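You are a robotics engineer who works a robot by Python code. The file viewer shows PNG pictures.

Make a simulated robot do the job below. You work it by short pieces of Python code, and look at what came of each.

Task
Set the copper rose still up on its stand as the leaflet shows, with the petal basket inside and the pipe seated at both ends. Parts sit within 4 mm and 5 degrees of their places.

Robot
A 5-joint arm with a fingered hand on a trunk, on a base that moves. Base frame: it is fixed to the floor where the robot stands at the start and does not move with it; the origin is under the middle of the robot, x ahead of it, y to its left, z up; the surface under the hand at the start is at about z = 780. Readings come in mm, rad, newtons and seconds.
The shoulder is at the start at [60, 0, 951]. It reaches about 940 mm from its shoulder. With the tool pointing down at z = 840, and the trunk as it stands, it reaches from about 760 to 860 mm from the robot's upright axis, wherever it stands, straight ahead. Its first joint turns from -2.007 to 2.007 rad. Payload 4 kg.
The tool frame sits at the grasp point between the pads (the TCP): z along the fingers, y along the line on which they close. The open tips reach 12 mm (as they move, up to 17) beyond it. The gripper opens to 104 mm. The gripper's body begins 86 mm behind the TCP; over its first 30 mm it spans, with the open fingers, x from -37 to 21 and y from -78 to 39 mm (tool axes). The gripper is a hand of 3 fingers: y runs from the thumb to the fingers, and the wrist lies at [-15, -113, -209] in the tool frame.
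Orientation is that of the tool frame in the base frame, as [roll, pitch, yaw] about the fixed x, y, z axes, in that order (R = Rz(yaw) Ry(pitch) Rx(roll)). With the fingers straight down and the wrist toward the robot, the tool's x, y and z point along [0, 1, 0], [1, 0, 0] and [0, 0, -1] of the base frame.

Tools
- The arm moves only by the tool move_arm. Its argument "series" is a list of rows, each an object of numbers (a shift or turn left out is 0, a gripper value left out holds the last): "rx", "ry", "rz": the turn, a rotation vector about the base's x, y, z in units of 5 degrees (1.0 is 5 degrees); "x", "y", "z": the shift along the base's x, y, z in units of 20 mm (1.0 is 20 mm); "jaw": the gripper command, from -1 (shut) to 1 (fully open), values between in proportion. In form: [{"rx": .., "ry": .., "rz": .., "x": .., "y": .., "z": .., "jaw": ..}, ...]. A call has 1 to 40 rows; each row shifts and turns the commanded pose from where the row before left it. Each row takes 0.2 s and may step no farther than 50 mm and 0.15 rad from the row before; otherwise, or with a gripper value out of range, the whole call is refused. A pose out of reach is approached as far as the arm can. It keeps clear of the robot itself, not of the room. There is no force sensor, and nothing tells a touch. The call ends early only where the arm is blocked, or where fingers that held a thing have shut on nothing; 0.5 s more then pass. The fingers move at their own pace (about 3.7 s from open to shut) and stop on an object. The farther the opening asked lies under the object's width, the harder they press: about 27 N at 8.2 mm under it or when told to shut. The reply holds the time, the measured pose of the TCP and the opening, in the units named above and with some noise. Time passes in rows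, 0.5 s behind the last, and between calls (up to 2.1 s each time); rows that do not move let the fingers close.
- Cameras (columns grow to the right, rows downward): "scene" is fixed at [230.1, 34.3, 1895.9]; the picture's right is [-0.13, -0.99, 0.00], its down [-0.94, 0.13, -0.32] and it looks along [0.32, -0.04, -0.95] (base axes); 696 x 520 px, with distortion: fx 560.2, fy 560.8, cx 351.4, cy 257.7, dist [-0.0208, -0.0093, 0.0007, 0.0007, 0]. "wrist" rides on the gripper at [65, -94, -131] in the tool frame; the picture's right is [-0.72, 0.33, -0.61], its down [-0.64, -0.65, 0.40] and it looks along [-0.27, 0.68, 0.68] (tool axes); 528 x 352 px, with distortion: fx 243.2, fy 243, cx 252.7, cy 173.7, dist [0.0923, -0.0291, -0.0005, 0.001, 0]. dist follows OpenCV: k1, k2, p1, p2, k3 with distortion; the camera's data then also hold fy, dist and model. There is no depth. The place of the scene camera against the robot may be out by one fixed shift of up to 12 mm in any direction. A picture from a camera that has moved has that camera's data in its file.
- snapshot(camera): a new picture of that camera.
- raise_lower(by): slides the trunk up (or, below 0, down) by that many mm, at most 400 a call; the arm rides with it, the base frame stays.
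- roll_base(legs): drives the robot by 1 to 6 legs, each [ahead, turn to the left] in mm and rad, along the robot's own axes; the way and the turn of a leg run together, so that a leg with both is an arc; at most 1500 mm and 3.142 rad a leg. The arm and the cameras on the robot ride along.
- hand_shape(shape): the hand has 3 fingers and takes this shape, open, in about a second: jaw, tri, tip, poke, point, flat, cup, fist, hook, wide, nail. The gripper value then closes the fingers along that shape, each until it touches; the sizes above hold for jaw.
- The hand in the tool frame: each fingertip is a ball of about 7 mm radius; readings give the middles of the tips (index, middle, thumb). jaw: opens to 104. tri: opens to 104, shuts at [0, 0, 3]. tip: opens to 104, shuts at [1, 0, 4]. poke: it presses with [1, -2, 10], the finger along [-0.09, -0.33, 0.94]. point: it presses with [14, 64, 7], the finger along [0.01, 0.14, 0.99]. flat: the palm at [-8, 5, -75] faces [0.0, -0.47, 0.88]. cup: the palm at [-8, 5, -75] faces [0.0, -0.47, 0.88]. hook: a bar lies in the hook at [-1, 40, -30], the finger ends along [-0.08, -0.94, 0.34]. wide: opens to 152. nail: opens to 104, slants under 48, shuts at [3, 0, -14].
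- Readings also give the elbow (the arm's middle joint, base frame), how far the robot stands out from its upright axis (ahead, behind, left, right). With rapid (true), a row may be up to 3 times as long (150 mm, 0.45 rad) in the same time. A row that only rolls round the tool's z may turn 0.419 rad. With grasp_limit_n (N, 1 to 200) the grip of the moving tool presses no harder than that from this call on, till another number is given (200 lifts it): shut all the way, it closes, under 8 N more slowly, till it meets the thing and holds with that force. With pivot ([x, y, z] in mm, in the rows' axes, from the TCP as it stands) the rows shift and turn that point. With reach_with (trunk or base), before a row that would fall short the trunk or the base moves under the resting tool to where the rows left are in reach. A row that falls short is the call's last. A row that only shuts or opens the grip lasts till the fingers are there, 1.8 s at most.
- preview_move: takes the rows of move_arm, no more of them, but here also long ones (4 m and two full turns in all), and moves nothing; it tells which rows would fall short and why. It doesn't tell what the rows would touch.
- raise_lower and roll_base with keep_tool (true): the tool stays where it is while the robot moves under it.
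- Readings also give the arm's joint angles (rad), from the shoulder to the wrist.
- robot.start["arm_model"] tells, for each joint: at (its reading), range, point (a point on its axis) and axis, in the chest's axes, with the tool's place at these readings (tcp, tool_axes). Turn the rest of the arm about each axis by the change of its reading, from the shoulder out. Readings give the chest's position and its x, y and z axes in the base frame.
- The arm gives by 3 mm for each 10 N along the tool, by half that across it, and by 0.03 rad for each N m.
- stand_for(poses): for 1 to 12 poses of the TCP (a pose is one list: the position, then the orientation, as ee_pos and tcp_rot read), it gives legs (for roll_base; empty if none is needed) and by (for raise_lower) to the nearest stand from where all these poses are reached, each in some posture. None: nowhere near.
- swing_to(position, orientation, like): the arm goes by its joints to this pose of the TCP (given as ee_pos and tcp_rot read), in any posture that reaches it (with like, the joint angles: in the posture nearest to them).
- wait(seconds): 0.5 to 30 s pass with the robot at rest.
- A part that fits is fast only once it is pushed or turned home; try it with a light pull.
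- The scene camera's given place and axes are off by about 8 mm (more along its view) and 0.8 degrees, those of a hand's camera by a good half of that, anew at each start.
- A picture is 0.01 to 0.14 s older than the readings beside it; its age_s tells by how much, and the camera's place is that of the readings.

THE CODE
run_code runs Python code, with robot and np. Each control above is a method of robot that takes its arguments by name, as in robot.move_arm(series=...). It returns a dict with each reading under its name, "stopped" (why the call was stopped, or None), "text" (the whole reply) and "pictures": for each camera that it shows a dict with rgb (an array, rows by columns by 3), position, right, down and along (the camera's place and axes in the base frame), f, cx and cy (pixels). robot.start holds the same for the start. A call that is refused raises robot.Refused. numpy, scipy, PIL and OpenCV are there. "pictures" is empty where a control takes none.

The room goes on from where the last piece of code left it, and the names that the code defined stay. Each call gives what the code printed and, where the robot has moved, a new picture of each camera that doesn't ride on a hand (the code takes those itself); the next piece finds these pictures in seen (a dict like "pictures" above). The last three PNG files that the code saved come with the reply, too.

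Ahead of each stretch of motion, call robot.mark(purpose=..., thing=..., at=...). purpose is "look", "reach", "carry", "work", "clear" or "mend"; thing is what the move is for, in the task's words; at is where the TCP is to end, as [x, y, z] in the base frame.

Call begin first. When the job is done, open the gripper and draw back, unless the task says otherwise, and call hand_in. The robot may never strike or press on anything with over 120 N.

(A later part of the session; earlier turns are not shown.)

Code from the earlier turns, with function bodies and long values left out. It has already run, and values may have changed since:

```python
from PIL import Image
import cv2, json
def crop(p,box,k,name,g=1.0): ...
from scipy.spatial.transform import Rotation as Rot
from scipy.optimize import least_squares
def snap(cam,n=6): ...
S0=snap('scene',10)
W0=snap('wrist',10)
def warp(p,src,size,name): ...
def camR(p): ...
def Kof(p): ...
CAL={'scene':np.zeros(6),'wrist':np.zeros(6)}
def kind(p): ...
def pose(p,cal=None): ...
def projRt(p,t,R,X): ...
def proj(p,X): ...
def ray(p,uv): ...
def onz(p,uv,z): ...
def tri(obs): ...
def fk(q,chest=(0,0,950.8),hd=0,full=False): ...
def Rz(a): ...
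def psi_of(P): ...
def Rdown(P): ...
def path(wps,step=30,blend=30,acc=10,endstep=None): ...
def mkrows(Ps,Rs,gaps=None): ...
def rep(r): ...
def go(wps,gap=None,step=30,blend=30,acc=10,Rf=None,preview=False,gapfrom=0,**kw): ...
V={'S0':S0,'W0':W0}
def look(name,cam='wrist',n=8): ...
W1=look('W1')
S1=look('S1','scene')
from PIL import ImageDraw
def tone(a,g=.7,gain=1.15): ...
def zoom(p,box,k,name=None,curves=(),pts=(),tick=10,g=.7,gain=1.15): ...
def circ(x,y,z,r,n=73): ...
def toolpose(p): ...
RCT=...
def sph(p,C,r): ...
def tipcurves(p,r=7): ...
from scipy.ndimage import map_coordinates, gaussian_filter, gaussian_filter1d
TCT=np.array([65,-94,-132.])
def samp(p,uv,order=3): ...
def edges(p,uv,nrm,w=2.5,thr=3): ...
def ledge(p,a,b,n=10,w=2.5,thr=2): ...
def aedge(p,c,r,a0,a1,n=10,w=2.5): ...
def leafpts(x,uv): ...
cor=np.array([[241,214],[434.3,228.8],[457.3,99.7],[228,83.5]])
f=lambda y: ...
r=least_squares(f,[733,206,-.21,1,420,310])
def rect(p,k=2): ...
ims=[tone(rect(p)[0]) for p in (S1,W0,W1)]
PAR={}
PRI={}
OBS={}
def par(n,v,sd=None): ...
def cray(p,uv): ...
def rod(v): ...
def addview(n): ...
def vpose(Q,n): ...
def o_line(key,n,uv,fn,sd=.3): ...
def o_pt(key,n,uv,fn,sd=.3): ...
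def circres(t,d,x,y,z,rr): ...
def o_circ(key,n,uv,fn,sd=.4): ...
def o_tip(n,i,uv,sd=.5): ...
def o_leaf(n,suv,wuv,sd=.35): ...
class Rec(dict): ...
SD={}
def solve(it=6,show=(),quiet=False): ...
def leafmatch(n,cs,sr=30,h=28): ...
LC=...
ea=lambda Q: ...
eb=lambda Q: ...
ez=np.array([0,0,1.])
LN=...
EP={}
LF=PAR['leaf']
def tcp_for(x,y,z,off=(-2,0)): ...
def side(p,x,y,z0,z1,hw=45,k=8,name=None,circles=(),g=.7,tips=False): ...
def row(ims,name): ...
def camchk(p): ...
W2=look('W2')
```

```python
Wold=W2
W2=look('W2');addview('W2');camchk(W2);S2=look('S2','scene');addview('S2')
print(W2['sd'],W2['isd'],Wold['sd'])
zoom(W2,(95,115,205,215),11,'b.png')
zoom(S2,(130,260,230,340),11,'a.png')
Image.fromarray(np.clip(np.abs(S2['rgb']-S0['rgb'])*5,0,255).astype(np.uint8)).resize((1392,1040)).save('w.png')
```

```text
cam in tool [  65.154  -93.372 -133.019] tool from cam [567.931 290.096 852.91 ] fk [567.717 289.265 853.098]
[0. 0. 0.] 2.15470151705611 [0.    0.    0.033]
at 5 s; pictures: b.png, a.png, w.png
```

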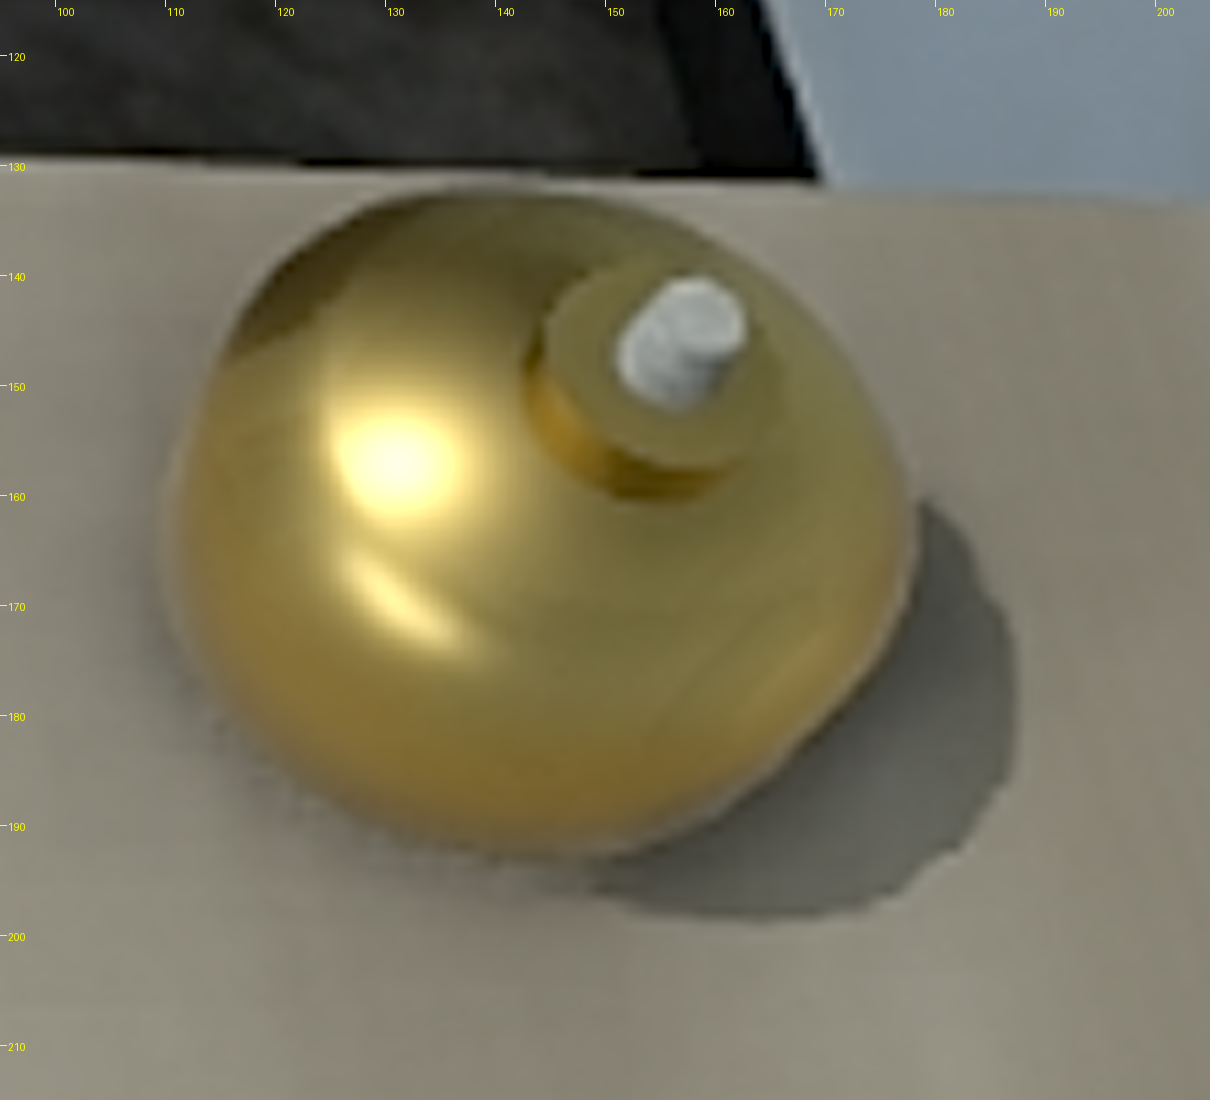

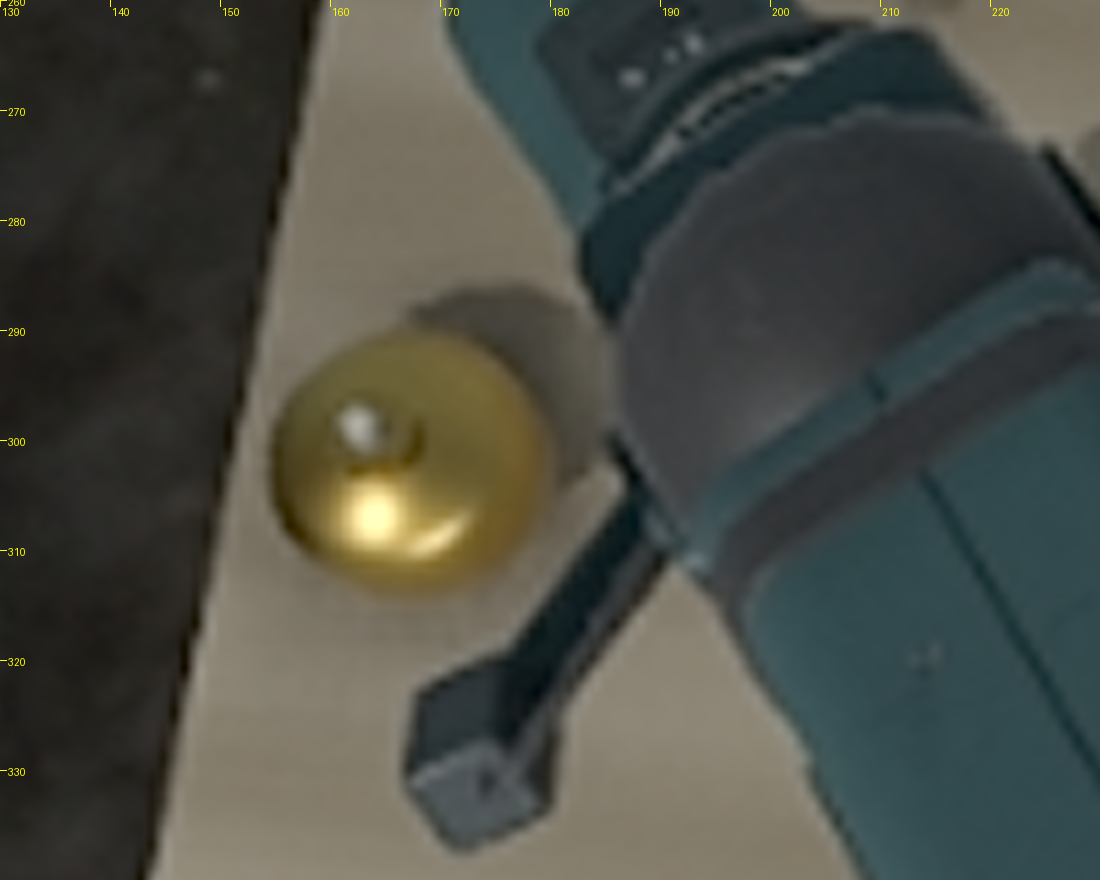

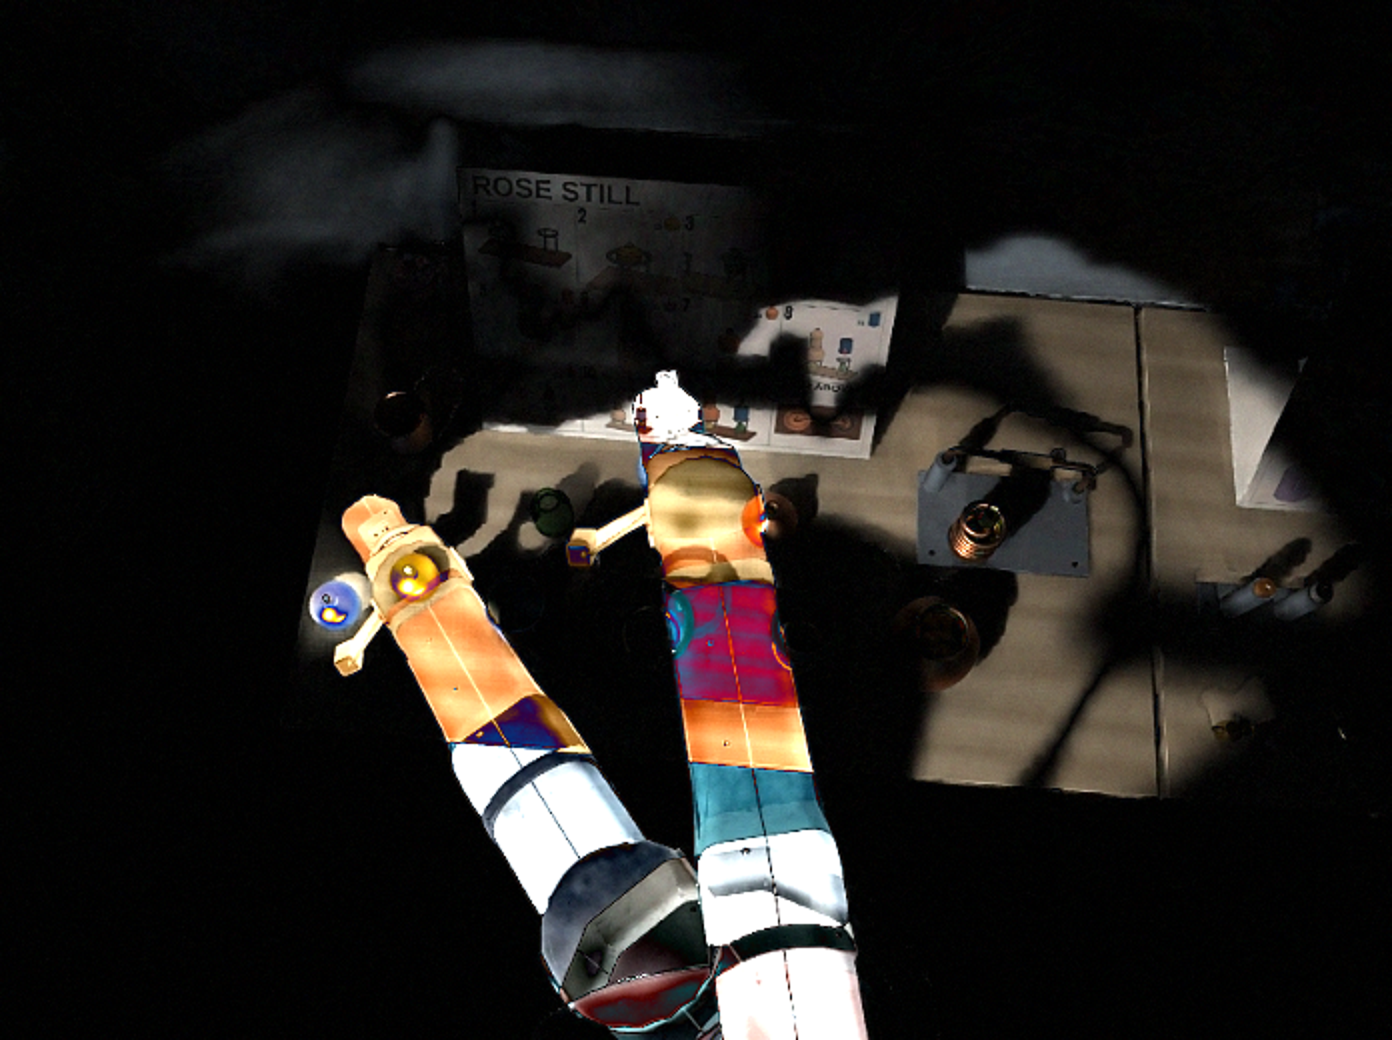

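```python
def handmask(p):
    if kind(p)=='scene': return np.zeros((520,696),np.uint8)
    if 'hm' in p: return p['hm']
    m=np.zeros((352,528),np.uint8)
    cv2.fillPoly(m,[np.int32([[528,120],[420,108],[335,98],[280,128],[252,155],[268,200],[262,235],[252,262],[262,290],[300,290],[378,235],[420,305],[480,352],[528,352]])],1)
    P,R=toolpose(p)
    for i,t in enumerate(p['rd']['fingertips']):
        c=proj(p,P+R@np.array(t))[0];b=[(285,155),(300,175),(290,255)][i]
        cv2.line(m,tuple(int(v) for v in c),b,1,[26,26,42][i])
    p['hm']=m;return m
def vis(p,uv):
    h,w=p['rgb'].shape[:2];ok=(uv[:,0]>3)&(uv[:,0]<w-4)&(uv[:,1]>3)&(uv[:,1]<h-4)
    m=handmask(p);i=np.clip(np.nan_to_num(uv).round(),0,[w-1,h-1]).astype(int);return ok&(m[i[:,1],i[:,0]]==0)
def autoline(k,n,s0,s1,N=16,thr=1.5,sd=.5,w=2.5):
    p=V[n];A,D=LN[k](PAR);X=A+np.outer(np.linspace(s0,s1,N),D);t,R=pose(p);uv=proj(p,X);tg=proj(p,X+D)-uv;tg/=np.linalg.norm(tg,axis=1)[:,None];ok=vis(p,uv)&((X-t)@R[:,2]>10)
    e=edges(p,uv[ok],np.c_[-tg[ok,1],tg[ok,0]],w,thr)
    if len(e)>1: o_line(k,n,e,LN[k],sd);EP.setdefault(n,[]).extend(e)
    return len(e)
def autotips(n,which=(0,1)):
    p=V[n];P,R=toolpose(p);t,_=pose(p)
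    for i in which:
        C=P+R@np.array(p['rd']['fingertips'][i]);e=aedge(p,proj(p,C)[0],7*243/np.linalg.norm(C-t),60,200,8,2);EP.setdefault(n,[]).extend(e);o_tip(n,i,e)
CE={}
def autocirc(key,n,fn,arcs=((-180,180),),N=24,w=2.,thr=3,sd=.4,mask=True):
    # angles: 0 = side nearest the camera, positive = to the camera's right
    p=V[n];x,y,z,r=fn(PAR);t,R=pose(p);a0=np.arctan2(t[1]-y,t[0]-x)
    a=a0+np.radians(np.concatenate([np.linspace(u,v,max(2,int(round(N*(v-u)/360))),endpoint=v-u<360) for u,v in arcs]))
    X=lambda a:np.c_[x+r*np.cos(a),y+r*np.sin(a),np.full(len(a),z)];uv=proj(p,X(a));tg=proj(p,X(a+.01))-uv;tg/=np.linalg.norm(tg,axis=1)[:,None];ok=vis(p,uv) if mask else np.ones(len(a),bool)
    e=edges(p,uv[ok],np.c_[-tg[ok,1],tg[ok,0]],w,thr)
    if len(e)>1: o_circ(key,n,e,fn,sd);CE[key,n]=(e,fn)
    return len(e)
def mancirc(key,n,fn,uv,sd=.5):
    o_circ(key,n,uv,fn,sd);CE[key,n]=(np.array(uv),fn)
def showfit(n,box,k,name=None,tick=10,extra=(),**kw):
    p=V[n];L=[v for (a,b),v in CE.items() if b==n]
    return zoom(p,box,k,name,[proj(p,circ(*fn(PAR))) for e,fn in L]+list(extra),[q for e,fn in L for q in e]+list(EP.get(n,[])),tick,**kw)
par('leafsz',[420,297],.7)
print(autoline('tl','W2',20,90),autoline('skl','W2',-300,-20),autoline('skb','W2',20,200),autoline('rc','W2',50,600),leafmatch('W2',LC,10));autotips('W2')
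LN['tl2']=LN['tl'];autoline('tl2','W2',200,320)
par('bur',onz(S2,(162.4,298.4),820)[:2]);par('burz',[813,807,3,8,25,798],[5,5,.3,1,2,5])
bw=lambda Q:np.r_[Q['bur'],Q['wick'][2]]
o_pt('wick2','S2',(162.3,298.3),bw);o_pt('wick2','W2',(158.5,144.0),bw)
solve(show=['tab','wick','bur'])
B=lambda i,j:(lambda Q:(*Q['bur'],Q['burz'][i],Q['burz'][j]))
mancirc('colltop','W2',B(0,3),[(144.5,147),(146,151.5),(150,155),(155,157),(160,157),(145.5,142.5),(149,139.5)])
mancirc('collbot','W2',B(1,3),[(142.5,151),(144.5,155.5),(148,158.5),(153,160.3),(157.5,160)])
mancirc('wickbot','W2',B(0,2),[(151.2,147.5),(152.7,150.5),(156.3,152)])
par('burb',[781,25],[1.5,1]);bb=lambda Q:(*Q['bur'],*Q['burb'])
mancirc('bb','W2',bb,[(109.5,163),(113,175.5),(121,185),(131,191),(143,193),(150,192)])
mancirc('bt','W2',B(5,4),[(178.5,163),(177,156),(172,146),(160,136.3),(145,132),(130,133.3),(122,138)])
solve(show=['tab','wick','bur','burz','burb','aW2','tipr'])
showfit('W2',(95,115,205,215),11,'b.png');showfit('W2',(0,0,528,352),3,'w.png',50)
```

```text
9 14 16 13 2
poor: {('tb', 'S0'): 1.4}
scene [ -3.991   3.446 -16.448   0.541   5.782  -6.655] +- [2.4 2.7 2.2 2.3 2.2 2.9]
wrist [-0.445  4.638 -0.595  0.474 -5.73   6.806] +- [0.7 0.9 1.8 3.  1.8 2.1]
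tab [433.196 432.63  779.474  -0.21  551.409] +- [1.82 1.14 2.04 0.   1.47]
wick [568.843 287.613 821.34 ] +- [1.85 0.79 2.58]
bur [549.858 370.211] +- [2.   1.16]
poor: {('tb', 'S0'): 1.4}
scene [ -3.903   3.256 -16.37    0.397   5.711  -6.411] +- [2.4 2.6 2.1 2.3 2.2 2.8]
wrist [-0.421  4.594 -0.486  0.282 -5.824  6.98 ] +- [0.7 0.9 1.6 3.  1.8 2. ]
tab [433.398 432.699 779.372  -0.21  551.385] +- [1.59 1.12 1.78 0.   1.45]
wick [569.078 287.644 820.942] +- [1.35 0.78 1.37]
bur [550.172 370.346] +- [1.38 0.94]
burz [814.133 808.809   3.12    8.011  23.922 799.592] +- [1.39 1.46 0.24 0.23 0.55 1.67]
burb [780.609  24.355] +- [1.33 0.6 ]
aW2 [-0.226 -0.464  0.086 -0.     0.     0.001] +- [0.36 0.33 0.38 0.   0.   0.  ]
tipr [7.085 7.5  ] +- [0.18 0.7 ]
at 5 s; pictures: b.png, w.png
```

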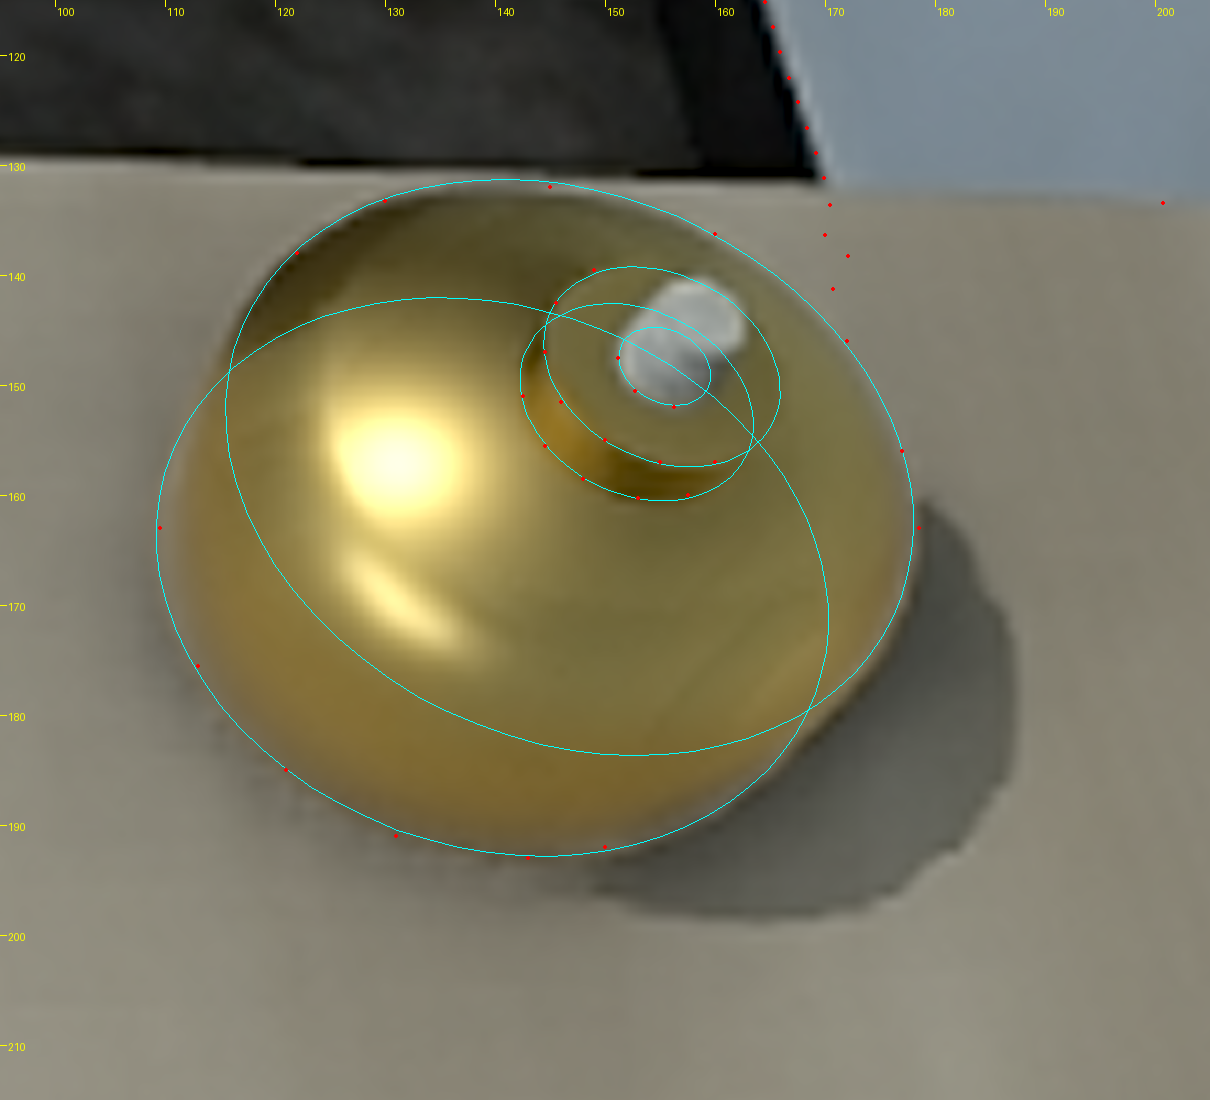

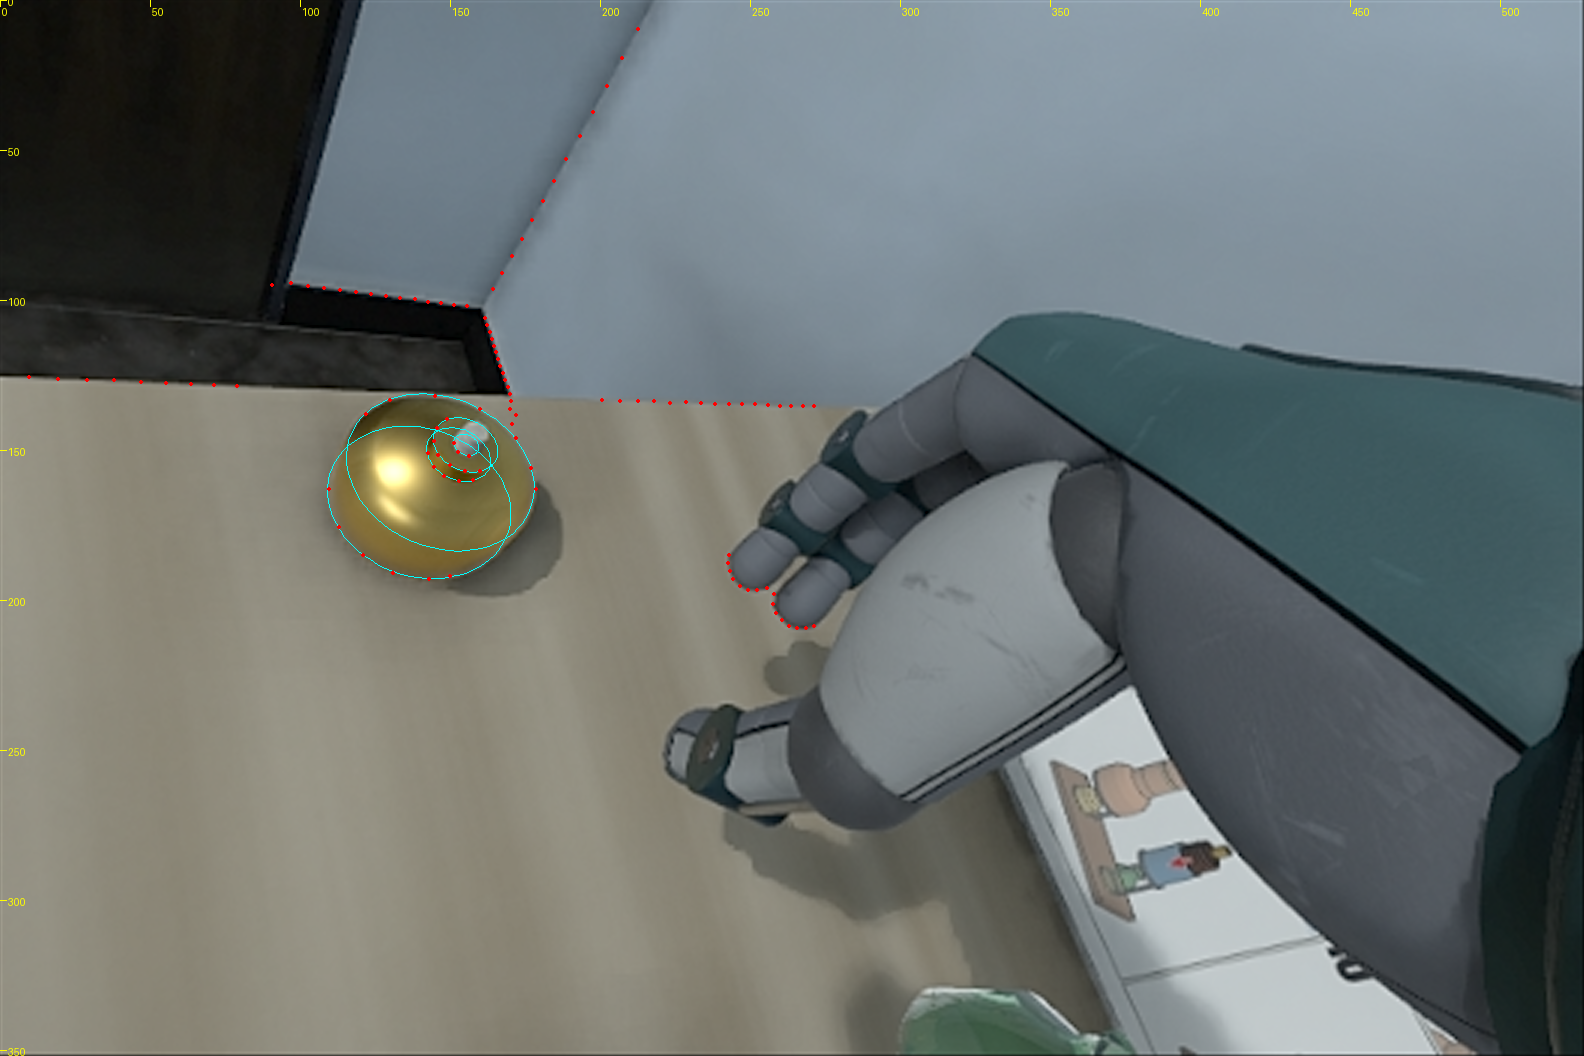

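```python
autoline('skb','W2',20,140)
par('L',onz(S1,(325.7,317.3),794)[:2]);par('Rr',onz(S1,(399.3,322.3),794)[:2]);print(PAR['L'],PAR['Rr'])
par('Lz',[843,43,34,838]);par('Rz',[872,33,25,867]);par('brd',[791.5,26,29,22.5,25.5,794.5],[2,2,2,2,2,2])
C_=lambda c,k,i,j:(lambda Q:(*Q[c],Q[k][i],Q[k][j]))
Lo,Li,Lb=C_('L','Lz',0,1),C_('L','Lz',0,2),C_('L','Lz',3,2);Lob=C_('L','Lz',3,1)
Ro,Ri,Rb=C_('Rr','Rz',0,1),C_('Rr','Rz',0,2),C_('Rr','Rz',3,2);Rob=C_('Rr','Rz',3,1)
LBo,LBi=C_('L','brd',5,2),C_('L','brd',0,1);RBo,RBi=C_('Rr','brd',5,4),C_('Rr','brd',0,3)
ex=lambda p:[proj(p,circ(*f(PAR))) for f in (Lo,Li,Lb,Ro,Ri,Rb,LBo,LBi,RBo,RBi)]
zoom(S1,(295,280,430,345),11,'a.png',ex(S1));zoom(W0,(0,240,150,352),9,'b.png',ex(W0))
X,_=tri([(S0,(273.2,249.2)),(W0,(104,167.8)),(W1,(304,346))]);print(X,_)
par('fl',onz(S0,(273.2,249.2),840)[:2]);print(PAR['fl'])
row([side(p,*PAR['fl'],730,880,35,6) for p in (S1,W0,W1,W2)],'w.png')
```

```text
[475.898  50.246] [446.5   -96.427]
[619.502 139.835 839.834] [array([-0.4, -0.3]), array([ 0.5, -0.2]), array([-0.7,  1.5])]
[618.632 139.067]
at 5 s; pictures: a.png, b.png, w.png
```

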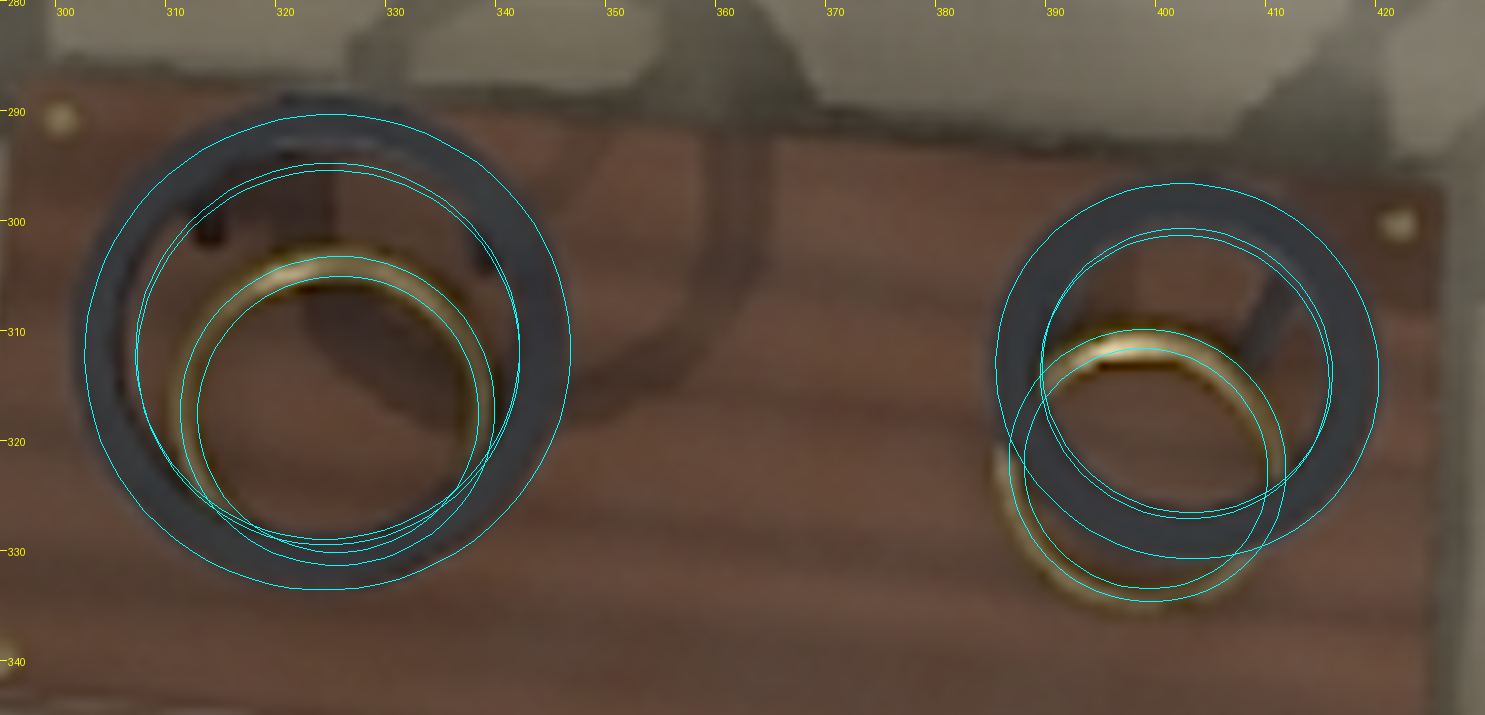

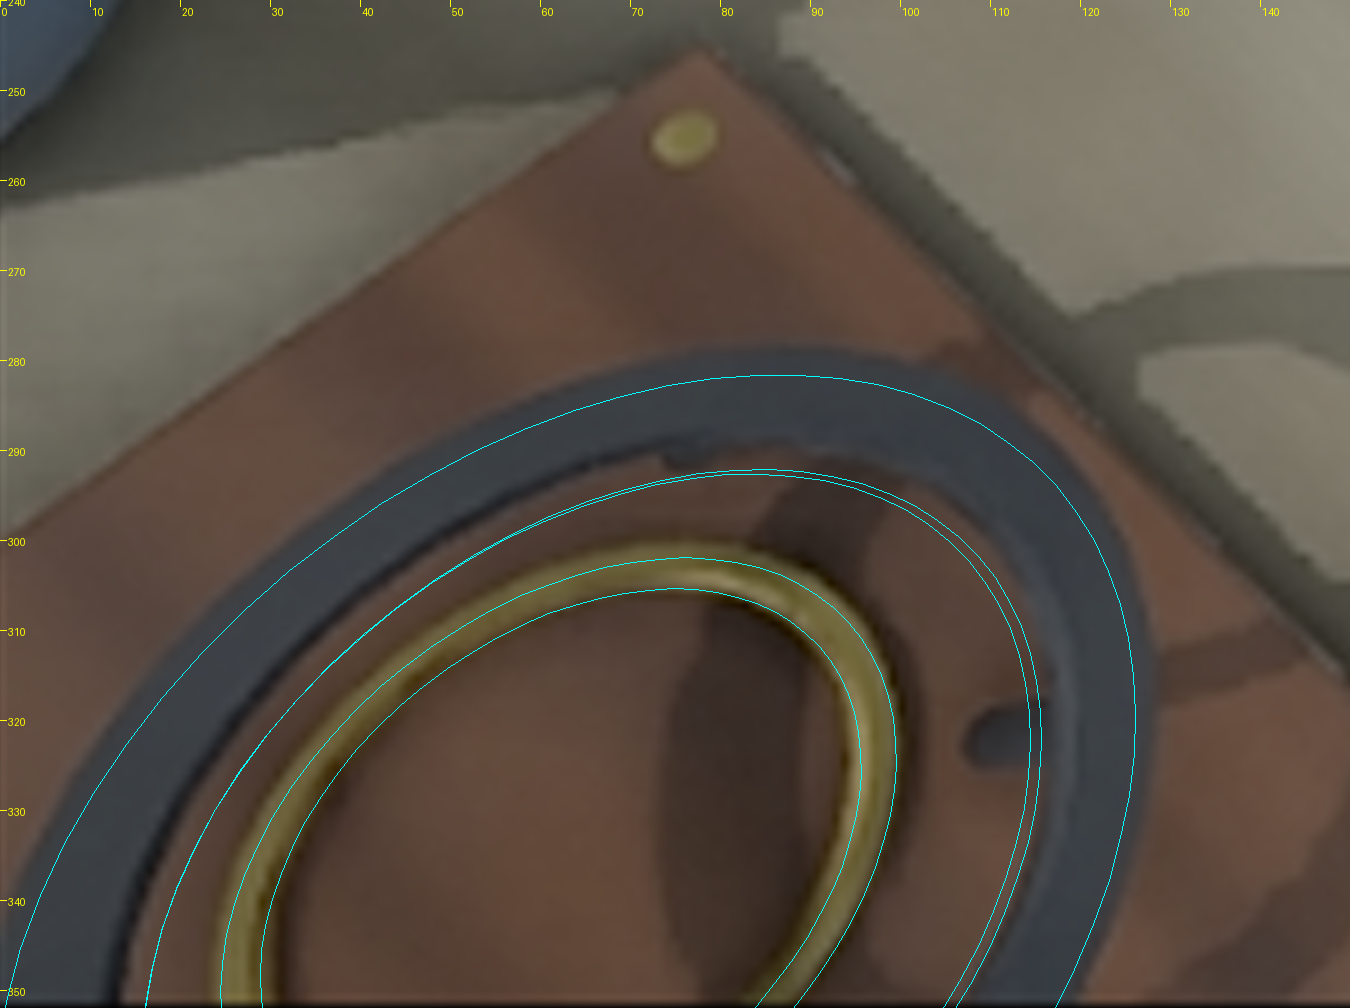

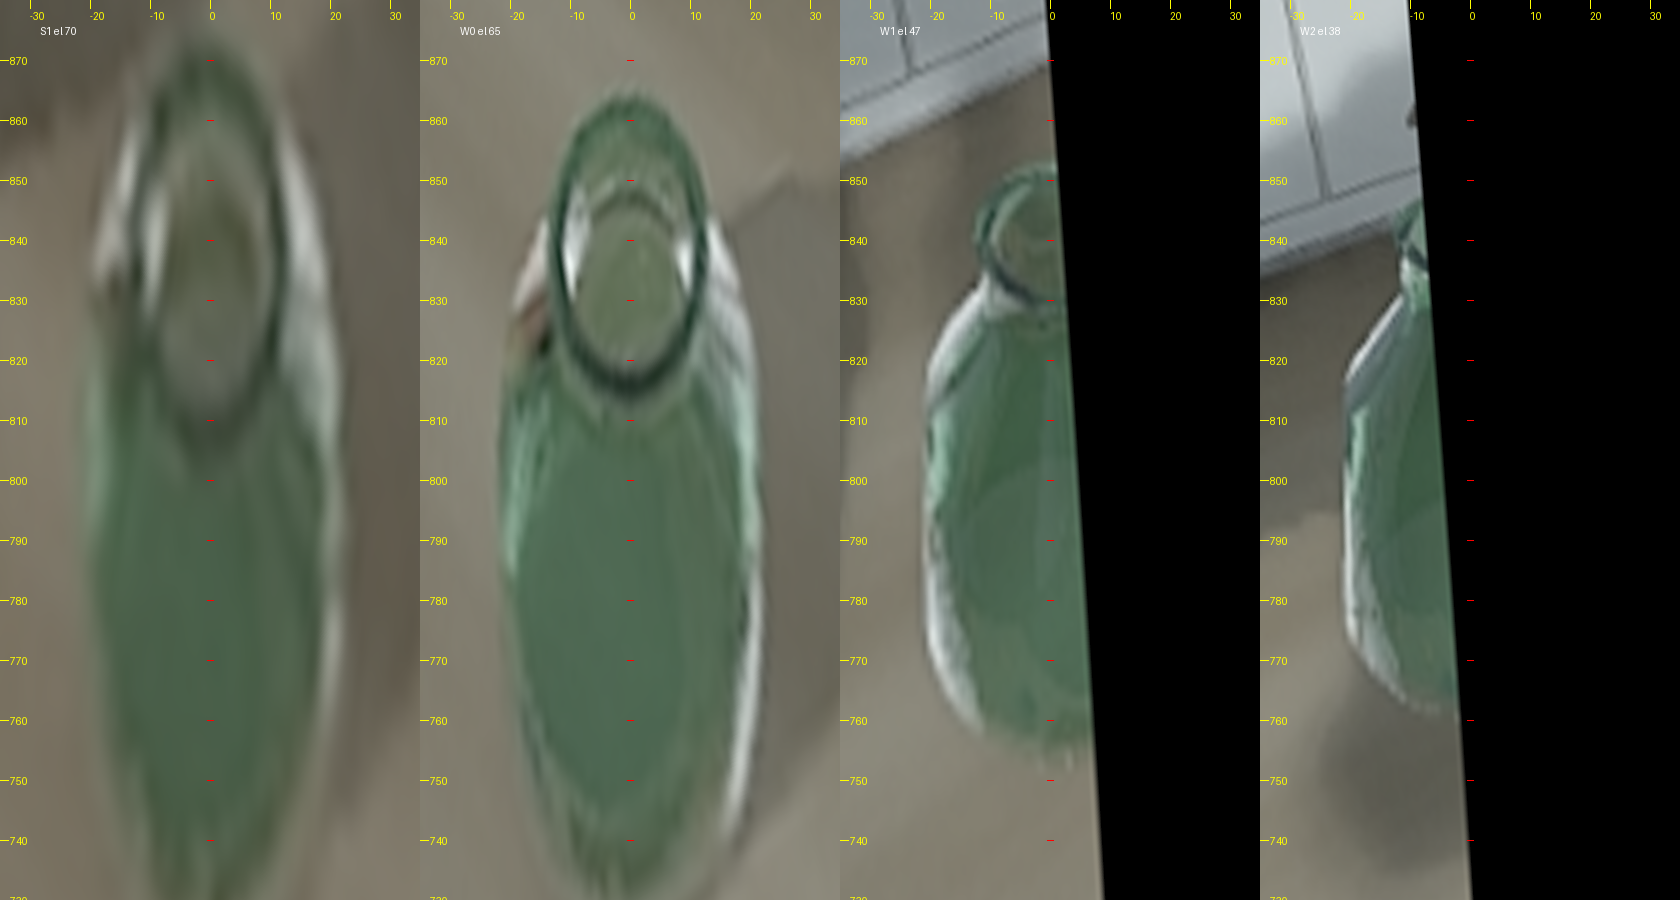

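```python
par('Lz',[845,45,36.5,840],[20,3,3,20]);par('Rz',[870,33.3,25,865],[20,3,3,20]);par('brd',[791.5,26,30,22.5,26.5,794.5],[2,2,2,2,2,2])
def con(key,fn): OBS[key,'-']=lambda Q,PS:np.atleast_1d(fn(Q))
con('thL',lambda Q:(Q['Lz'][0]-Q['Lz'][3]-5)/1.5);con('thR',lambda Q:(Q['Rz'][0]-Q['Rz'][3]-5)/1.5)
con('LR',lambda Q:(Q['Rr']-Q['L'])@ea(Q)[:2]/.5)
def ringobs(n,which='LR',w=2):
    if 'L' in which:
        autocirc('Lo',n,Lo,[(80,280)],w=w,thr=1.5);autocirc('Lob',n,Lob,[(-70,70)],w=w,thr=1.5);autocirc('Li',n,Li,[(-70,70)],w=w,thr=1.5);autocirc('Lb',n,Lb,[(100,260)],w=w,thr=1.5,sd=.6)
    if 'R' in which:
        autocirc('Ro',n,Ro,[(80,280)],w=w,thr=1.5);autocirc('Rob',n,Rob,[(-70,70)],w=w,thr=1.5);autocirc('Ri',n,Ri,[(-70,70)],w=w,thr=1.5);autocirc('Rb',n,Rb,[(100,260)],w=w,thr=1.5,sd=.6)
def ridge(key,n,fn,arcs,N=24,w=3,sd=.4):
    p=V[n];x,y,z,r=fn(PAR);t,R=pose(p);a0=np.arctan2(t[1]-y,t[0]-x)
    a=a0+np.radians(np.concatenate([np.linspace(u,v,max(2,int(round(N*(v-u)/360)))) for u,v in arcs]))
    X=lambda a:np.c_[x+r*np.cos(a),y+r*np.sin(a),np.full(len(a),z)];uv=proj(p,X(a));tg=proj(p,X(a+.01))-uv;tg/=np.linalg.norm(tg,axis=1)[:,None];e=[];s=np.arange(-w,w+.01,.1)
    for q,g,ok in zip(uv,tg,vis(p,uv)):
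        if not ok: continue
        nn=np.array([-g[1],g[0]]);v=samp(p,q+np.outer(s,nn));yv=v[:,1]-v[:,2];yv=yv-max(yv[0],yv[-1])
        if yv.max()<8: continue
        ww=np.clip(yv-.4*yv.max(),0,.3*yv.max());e.append(q+nn*(ww@s)/ww.sum())
    if len(e)>1: mancirc(key,n,fn,e,sd)
par('bras',[794,28,24.5],[3,2,2]);LB,RB=C_('L','bras',0,1),C_('Rr','bras',0,2)
for w in (2,1.5):
    ringobs('S1',w=w);ringobs('W0','L',w);ridge('LB','S1',LB,[(60,300)]);ridge('LB','W0',LB,[(60,300)],w=5);ridge('RB','S1',RB,[(-60,50),(110,250)]);solve(quiet=True)
par('flz',[840,12.3,10],[5,1,1]);Fo=C_('fl','flz',0,1)
for n in ('S1','W0','W1'): autocirc('Fo',n,Fo,[(-180,180)],w=1.5,sd=.6)
solve(show=['tab','bur','burz','L','Rr','Lz','Rz','bras','fl','flz']);print(np.linalg.norm(PAR['L']-PAR['Rr']))
showfit('S1',(295,280,430,345),11,'a.png');showfit('W0',(0,150,150,352),6,'b.png')
```

```text
poor: {('tb', 'S0'): 1.4}
scene [ -3.306   4.242 -16.391   1.272   5.194  -6.515] +- [2.1 2.3 2.1 2.  1.9 2.6]
wrist [-0.334  4.709  0.061  0.681 -6.234  6.903] +- [0.7 0.8 1.4 2.7 1.7 1.9]
tab [433.407 432.929 778.744  -0.21  551.78 ] +- [1.52 1.06 1.62 0.   1.38]
bur [550.165 370.152] +- [1.33 0.93]
burz [814.299 808.986   3.113   7.983  23.857 799.791] +- [1.36 1.42 0.24 0.22 0.55 1.64]
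L [476.825  51.372] +- [1.22 0.78]
Rr [445.571 -94.987] +- [1.37 0.98]
Lz [849.866  43.963  34.894 845.946] +- [2.   0.2  0.19 2.07]
Rz [880.034  33.282  24.292 875.011] +- [2.34 0.22 0.26 2.37]
bras [793.504  27.223  24.118] +- [2.   0.25 0.24]
fl [619.175 138.596] +- [1.36 0.82]
flz [839.875  12.405  10.   ] +- [1.37 0.16 1.  ]
149.6594712412052
at 5 s; pictures: a.png, b.png
```

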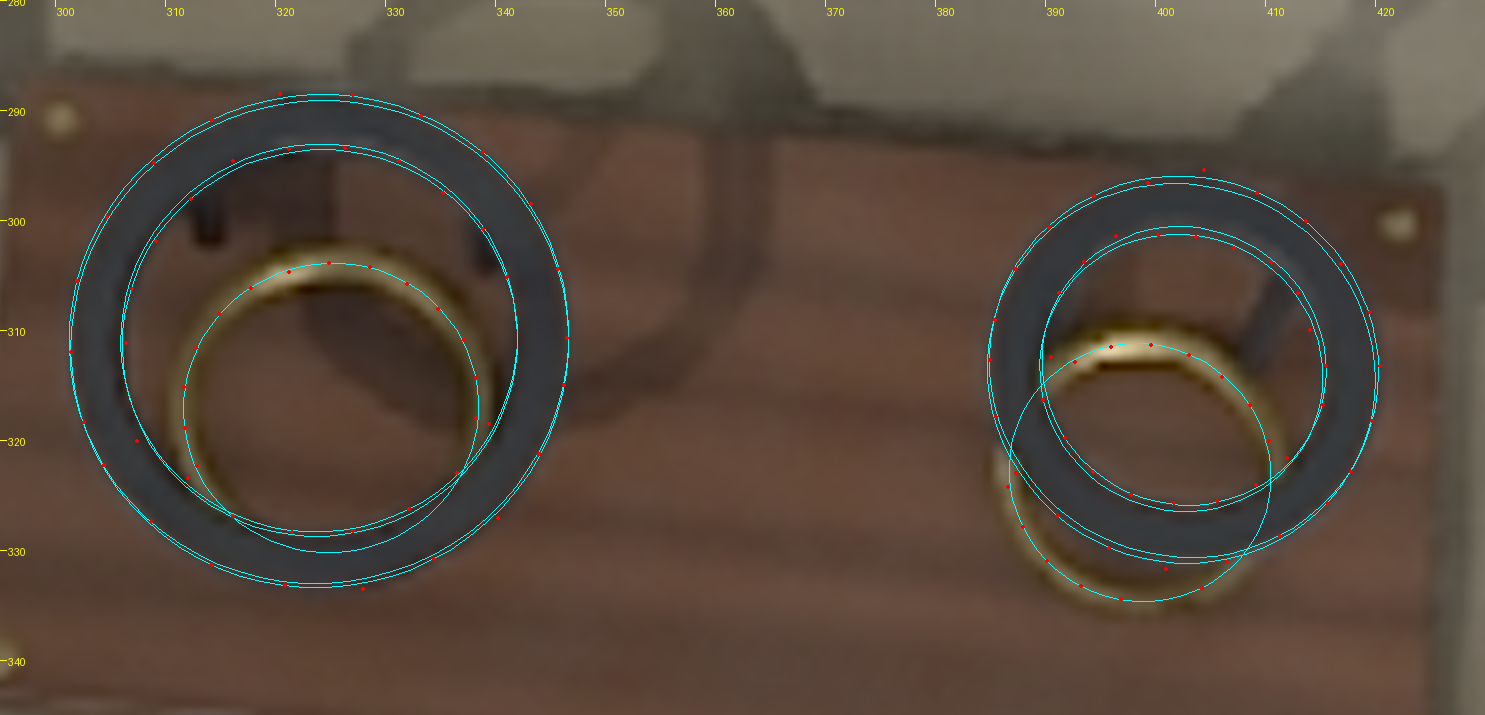

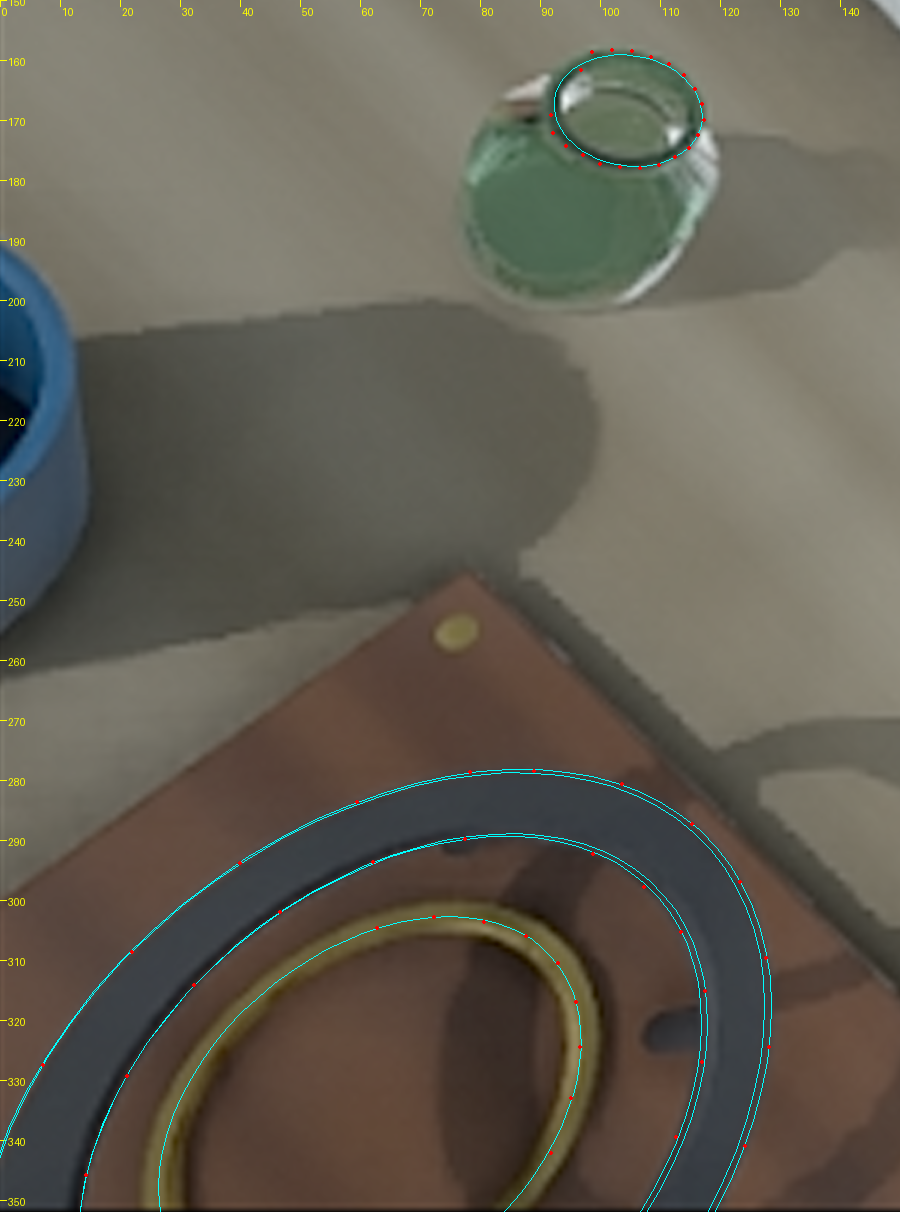

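```python
def tray(uv):
    w=PAR['wrist'];t=TCT+RCT@w[:3];R=RCT@rod(w[3:]);return t,(cray(W0,uv)@R.T)[0]
def onx(uv,x):
    t,d=tray(uv);return (t+d*(x-t[0])/d[0]).round(1)
print(tray((0,0))[0])
row([zoom(p,(190,95,400,330),3.2,None,tipcurves(p),tick=20,g=.6) for p in (W0,W1,W2)],'w.png')
for c in (13,10,7): print('thumbIP',c,[onx(u,c) for u in [(222.5,278.5),(231.7,257.5),(235.7,248.8)]])
for c in (17,15,13): print('DIP',c,[onx(u,c) for u in [(269,149),(261,163),(257.5,168.5)]],'PIP',[onx(u,c+3) for u in [(285.5,140.5),(283.5,142),(281.5,145.5)]])
for nm,uv,c in [('Ll',(314,301),'L'),('Lr',(339.3,303.2),'L'),('Rr',(408.7,312),'Rr')]:
    X=onz(S1,uv,792)[:2]-PAR[c];print(nm,np.linalg.norm(X),np.degrees(np.arctan2(X[1],X[0]))+12)
X=onz(W0,(110.3,322),792)[:2]-PAR['L'];print(np.linalg.norm(X),np.degrees(np.arctan2(X[1],X[0]))+12)
par('co',onz(S0,(258,301.5),860)[:2]);par('coz',[860,30,27,30]);Co,Ci=C_('co','coz',0,1),C_('co','coz',0,2);Cb=lambda Q:(*Q['co'],Q['tab'][2]+4,Q['coz'][3])
con('cob',lambda Q:(Q['coz'][1]-Q['coz'][3])/.5)
for _ in range(2):
    autocirc('Co','S0',Co,[(90,270)]);autocirc('Ci','S0',Ci,[(-90,90)]);autocirc('Cb','S0',Cb,[(-70,70)]);solve(quiet=True)
print(PAR['co'],PAR['coz'])
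row([showfit('S0',(235,280,285,332),12),zoom(W0,(0,185,40,265),8,None,[proj(W0,circ(*f(PAR))) for f in (Co,Ci,Cb)])],'a.png')
def tl(p,q,pts):
    P,R=toolpose(q);return proj(p,P+np.array(pts,float)@R.T)
AX=np.array([0,.602,.799]);WR=np.array([-15,-113,-209.])
def axc(s,r):
    a=np.linspace(0,2*np.pi,40);return WR+s*AX+r*(np.outer(np.cos(a),[1,0,0])+np.outer(np.sin(a),[0,.799,-.602]))
row([zoom(p,b,6,None,[tl(p,q,axc(s,r)) for s,r in [(0,35),(70,28),(100,22)]],tl(p,q,[[13.5,33,-63],[-15,33,-63],TCT]),g=.5) for p,q,b in [(S0,W0,(275,175,400,300)),(S1,W1,(145,220,270,345))]],'b.png')
```

```text
[  62.201  -97.135 -129.848]
thumbIP 13 [array([ 13. , -56.7, -27.1]), array([ 13. , -46.3, -27.3]), array([ 13. , -41.6, -27.6])]
thumbIP 10 [array([ 10. , -54.2, -20.9]), array([ 10. , -43.2, -21. ]), array([ 10. , -38.3, -21.3])]
thumbIP 7 [array([  7. , -51.7, -14.6]), array([  7. , -40.1, -14.8]), array([  7. , -34.9, -15.1])]
DIP 17 [array([ 17. ,  44. , -20.3]), array([ 17. ,  28.6, -18.1]), array([ 17. ,  23.4, -16.7])] PIP [array([ 20. ,  28.6, -46. ]), array([ 20. ,  28.5, -44.3]), array([ 20. ,  25.2, -43.6])]
DIP 15 [array([ 15. ,  50.3, -15.4]), array([ 15. ,  34.2, -13.2]), array([ 15. ,  28.7, -11.7])] PIP [array([ 18. ,  34.6, -42.1]), array([ 18. ,  34.5, -40.2]), array([ 18. ,  31. , -39.5])]
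DIP 13 [array([ 13. ,  56.5, -10.6]), array([13. , 39.8, -8.3]), array([13. , 34.1, -6.7])] PIP [array([ 16. ,  40.5, -38.1]), array([ 16. ,  40.4, -36.2]), array([ 16. ,  36.8, -35.4])]
Ll 41.006704137581934 39.22237580543032
Lr 40.890527158626924 -39.928598827275536
Rr 31.31879732252618 -38.318297669874326
39.97920471189052 -40.211461279313724
[508.809 177.972] [857.353  27.666  26.657  28.043]
at 5 s; pictures: a.png, b.png
```

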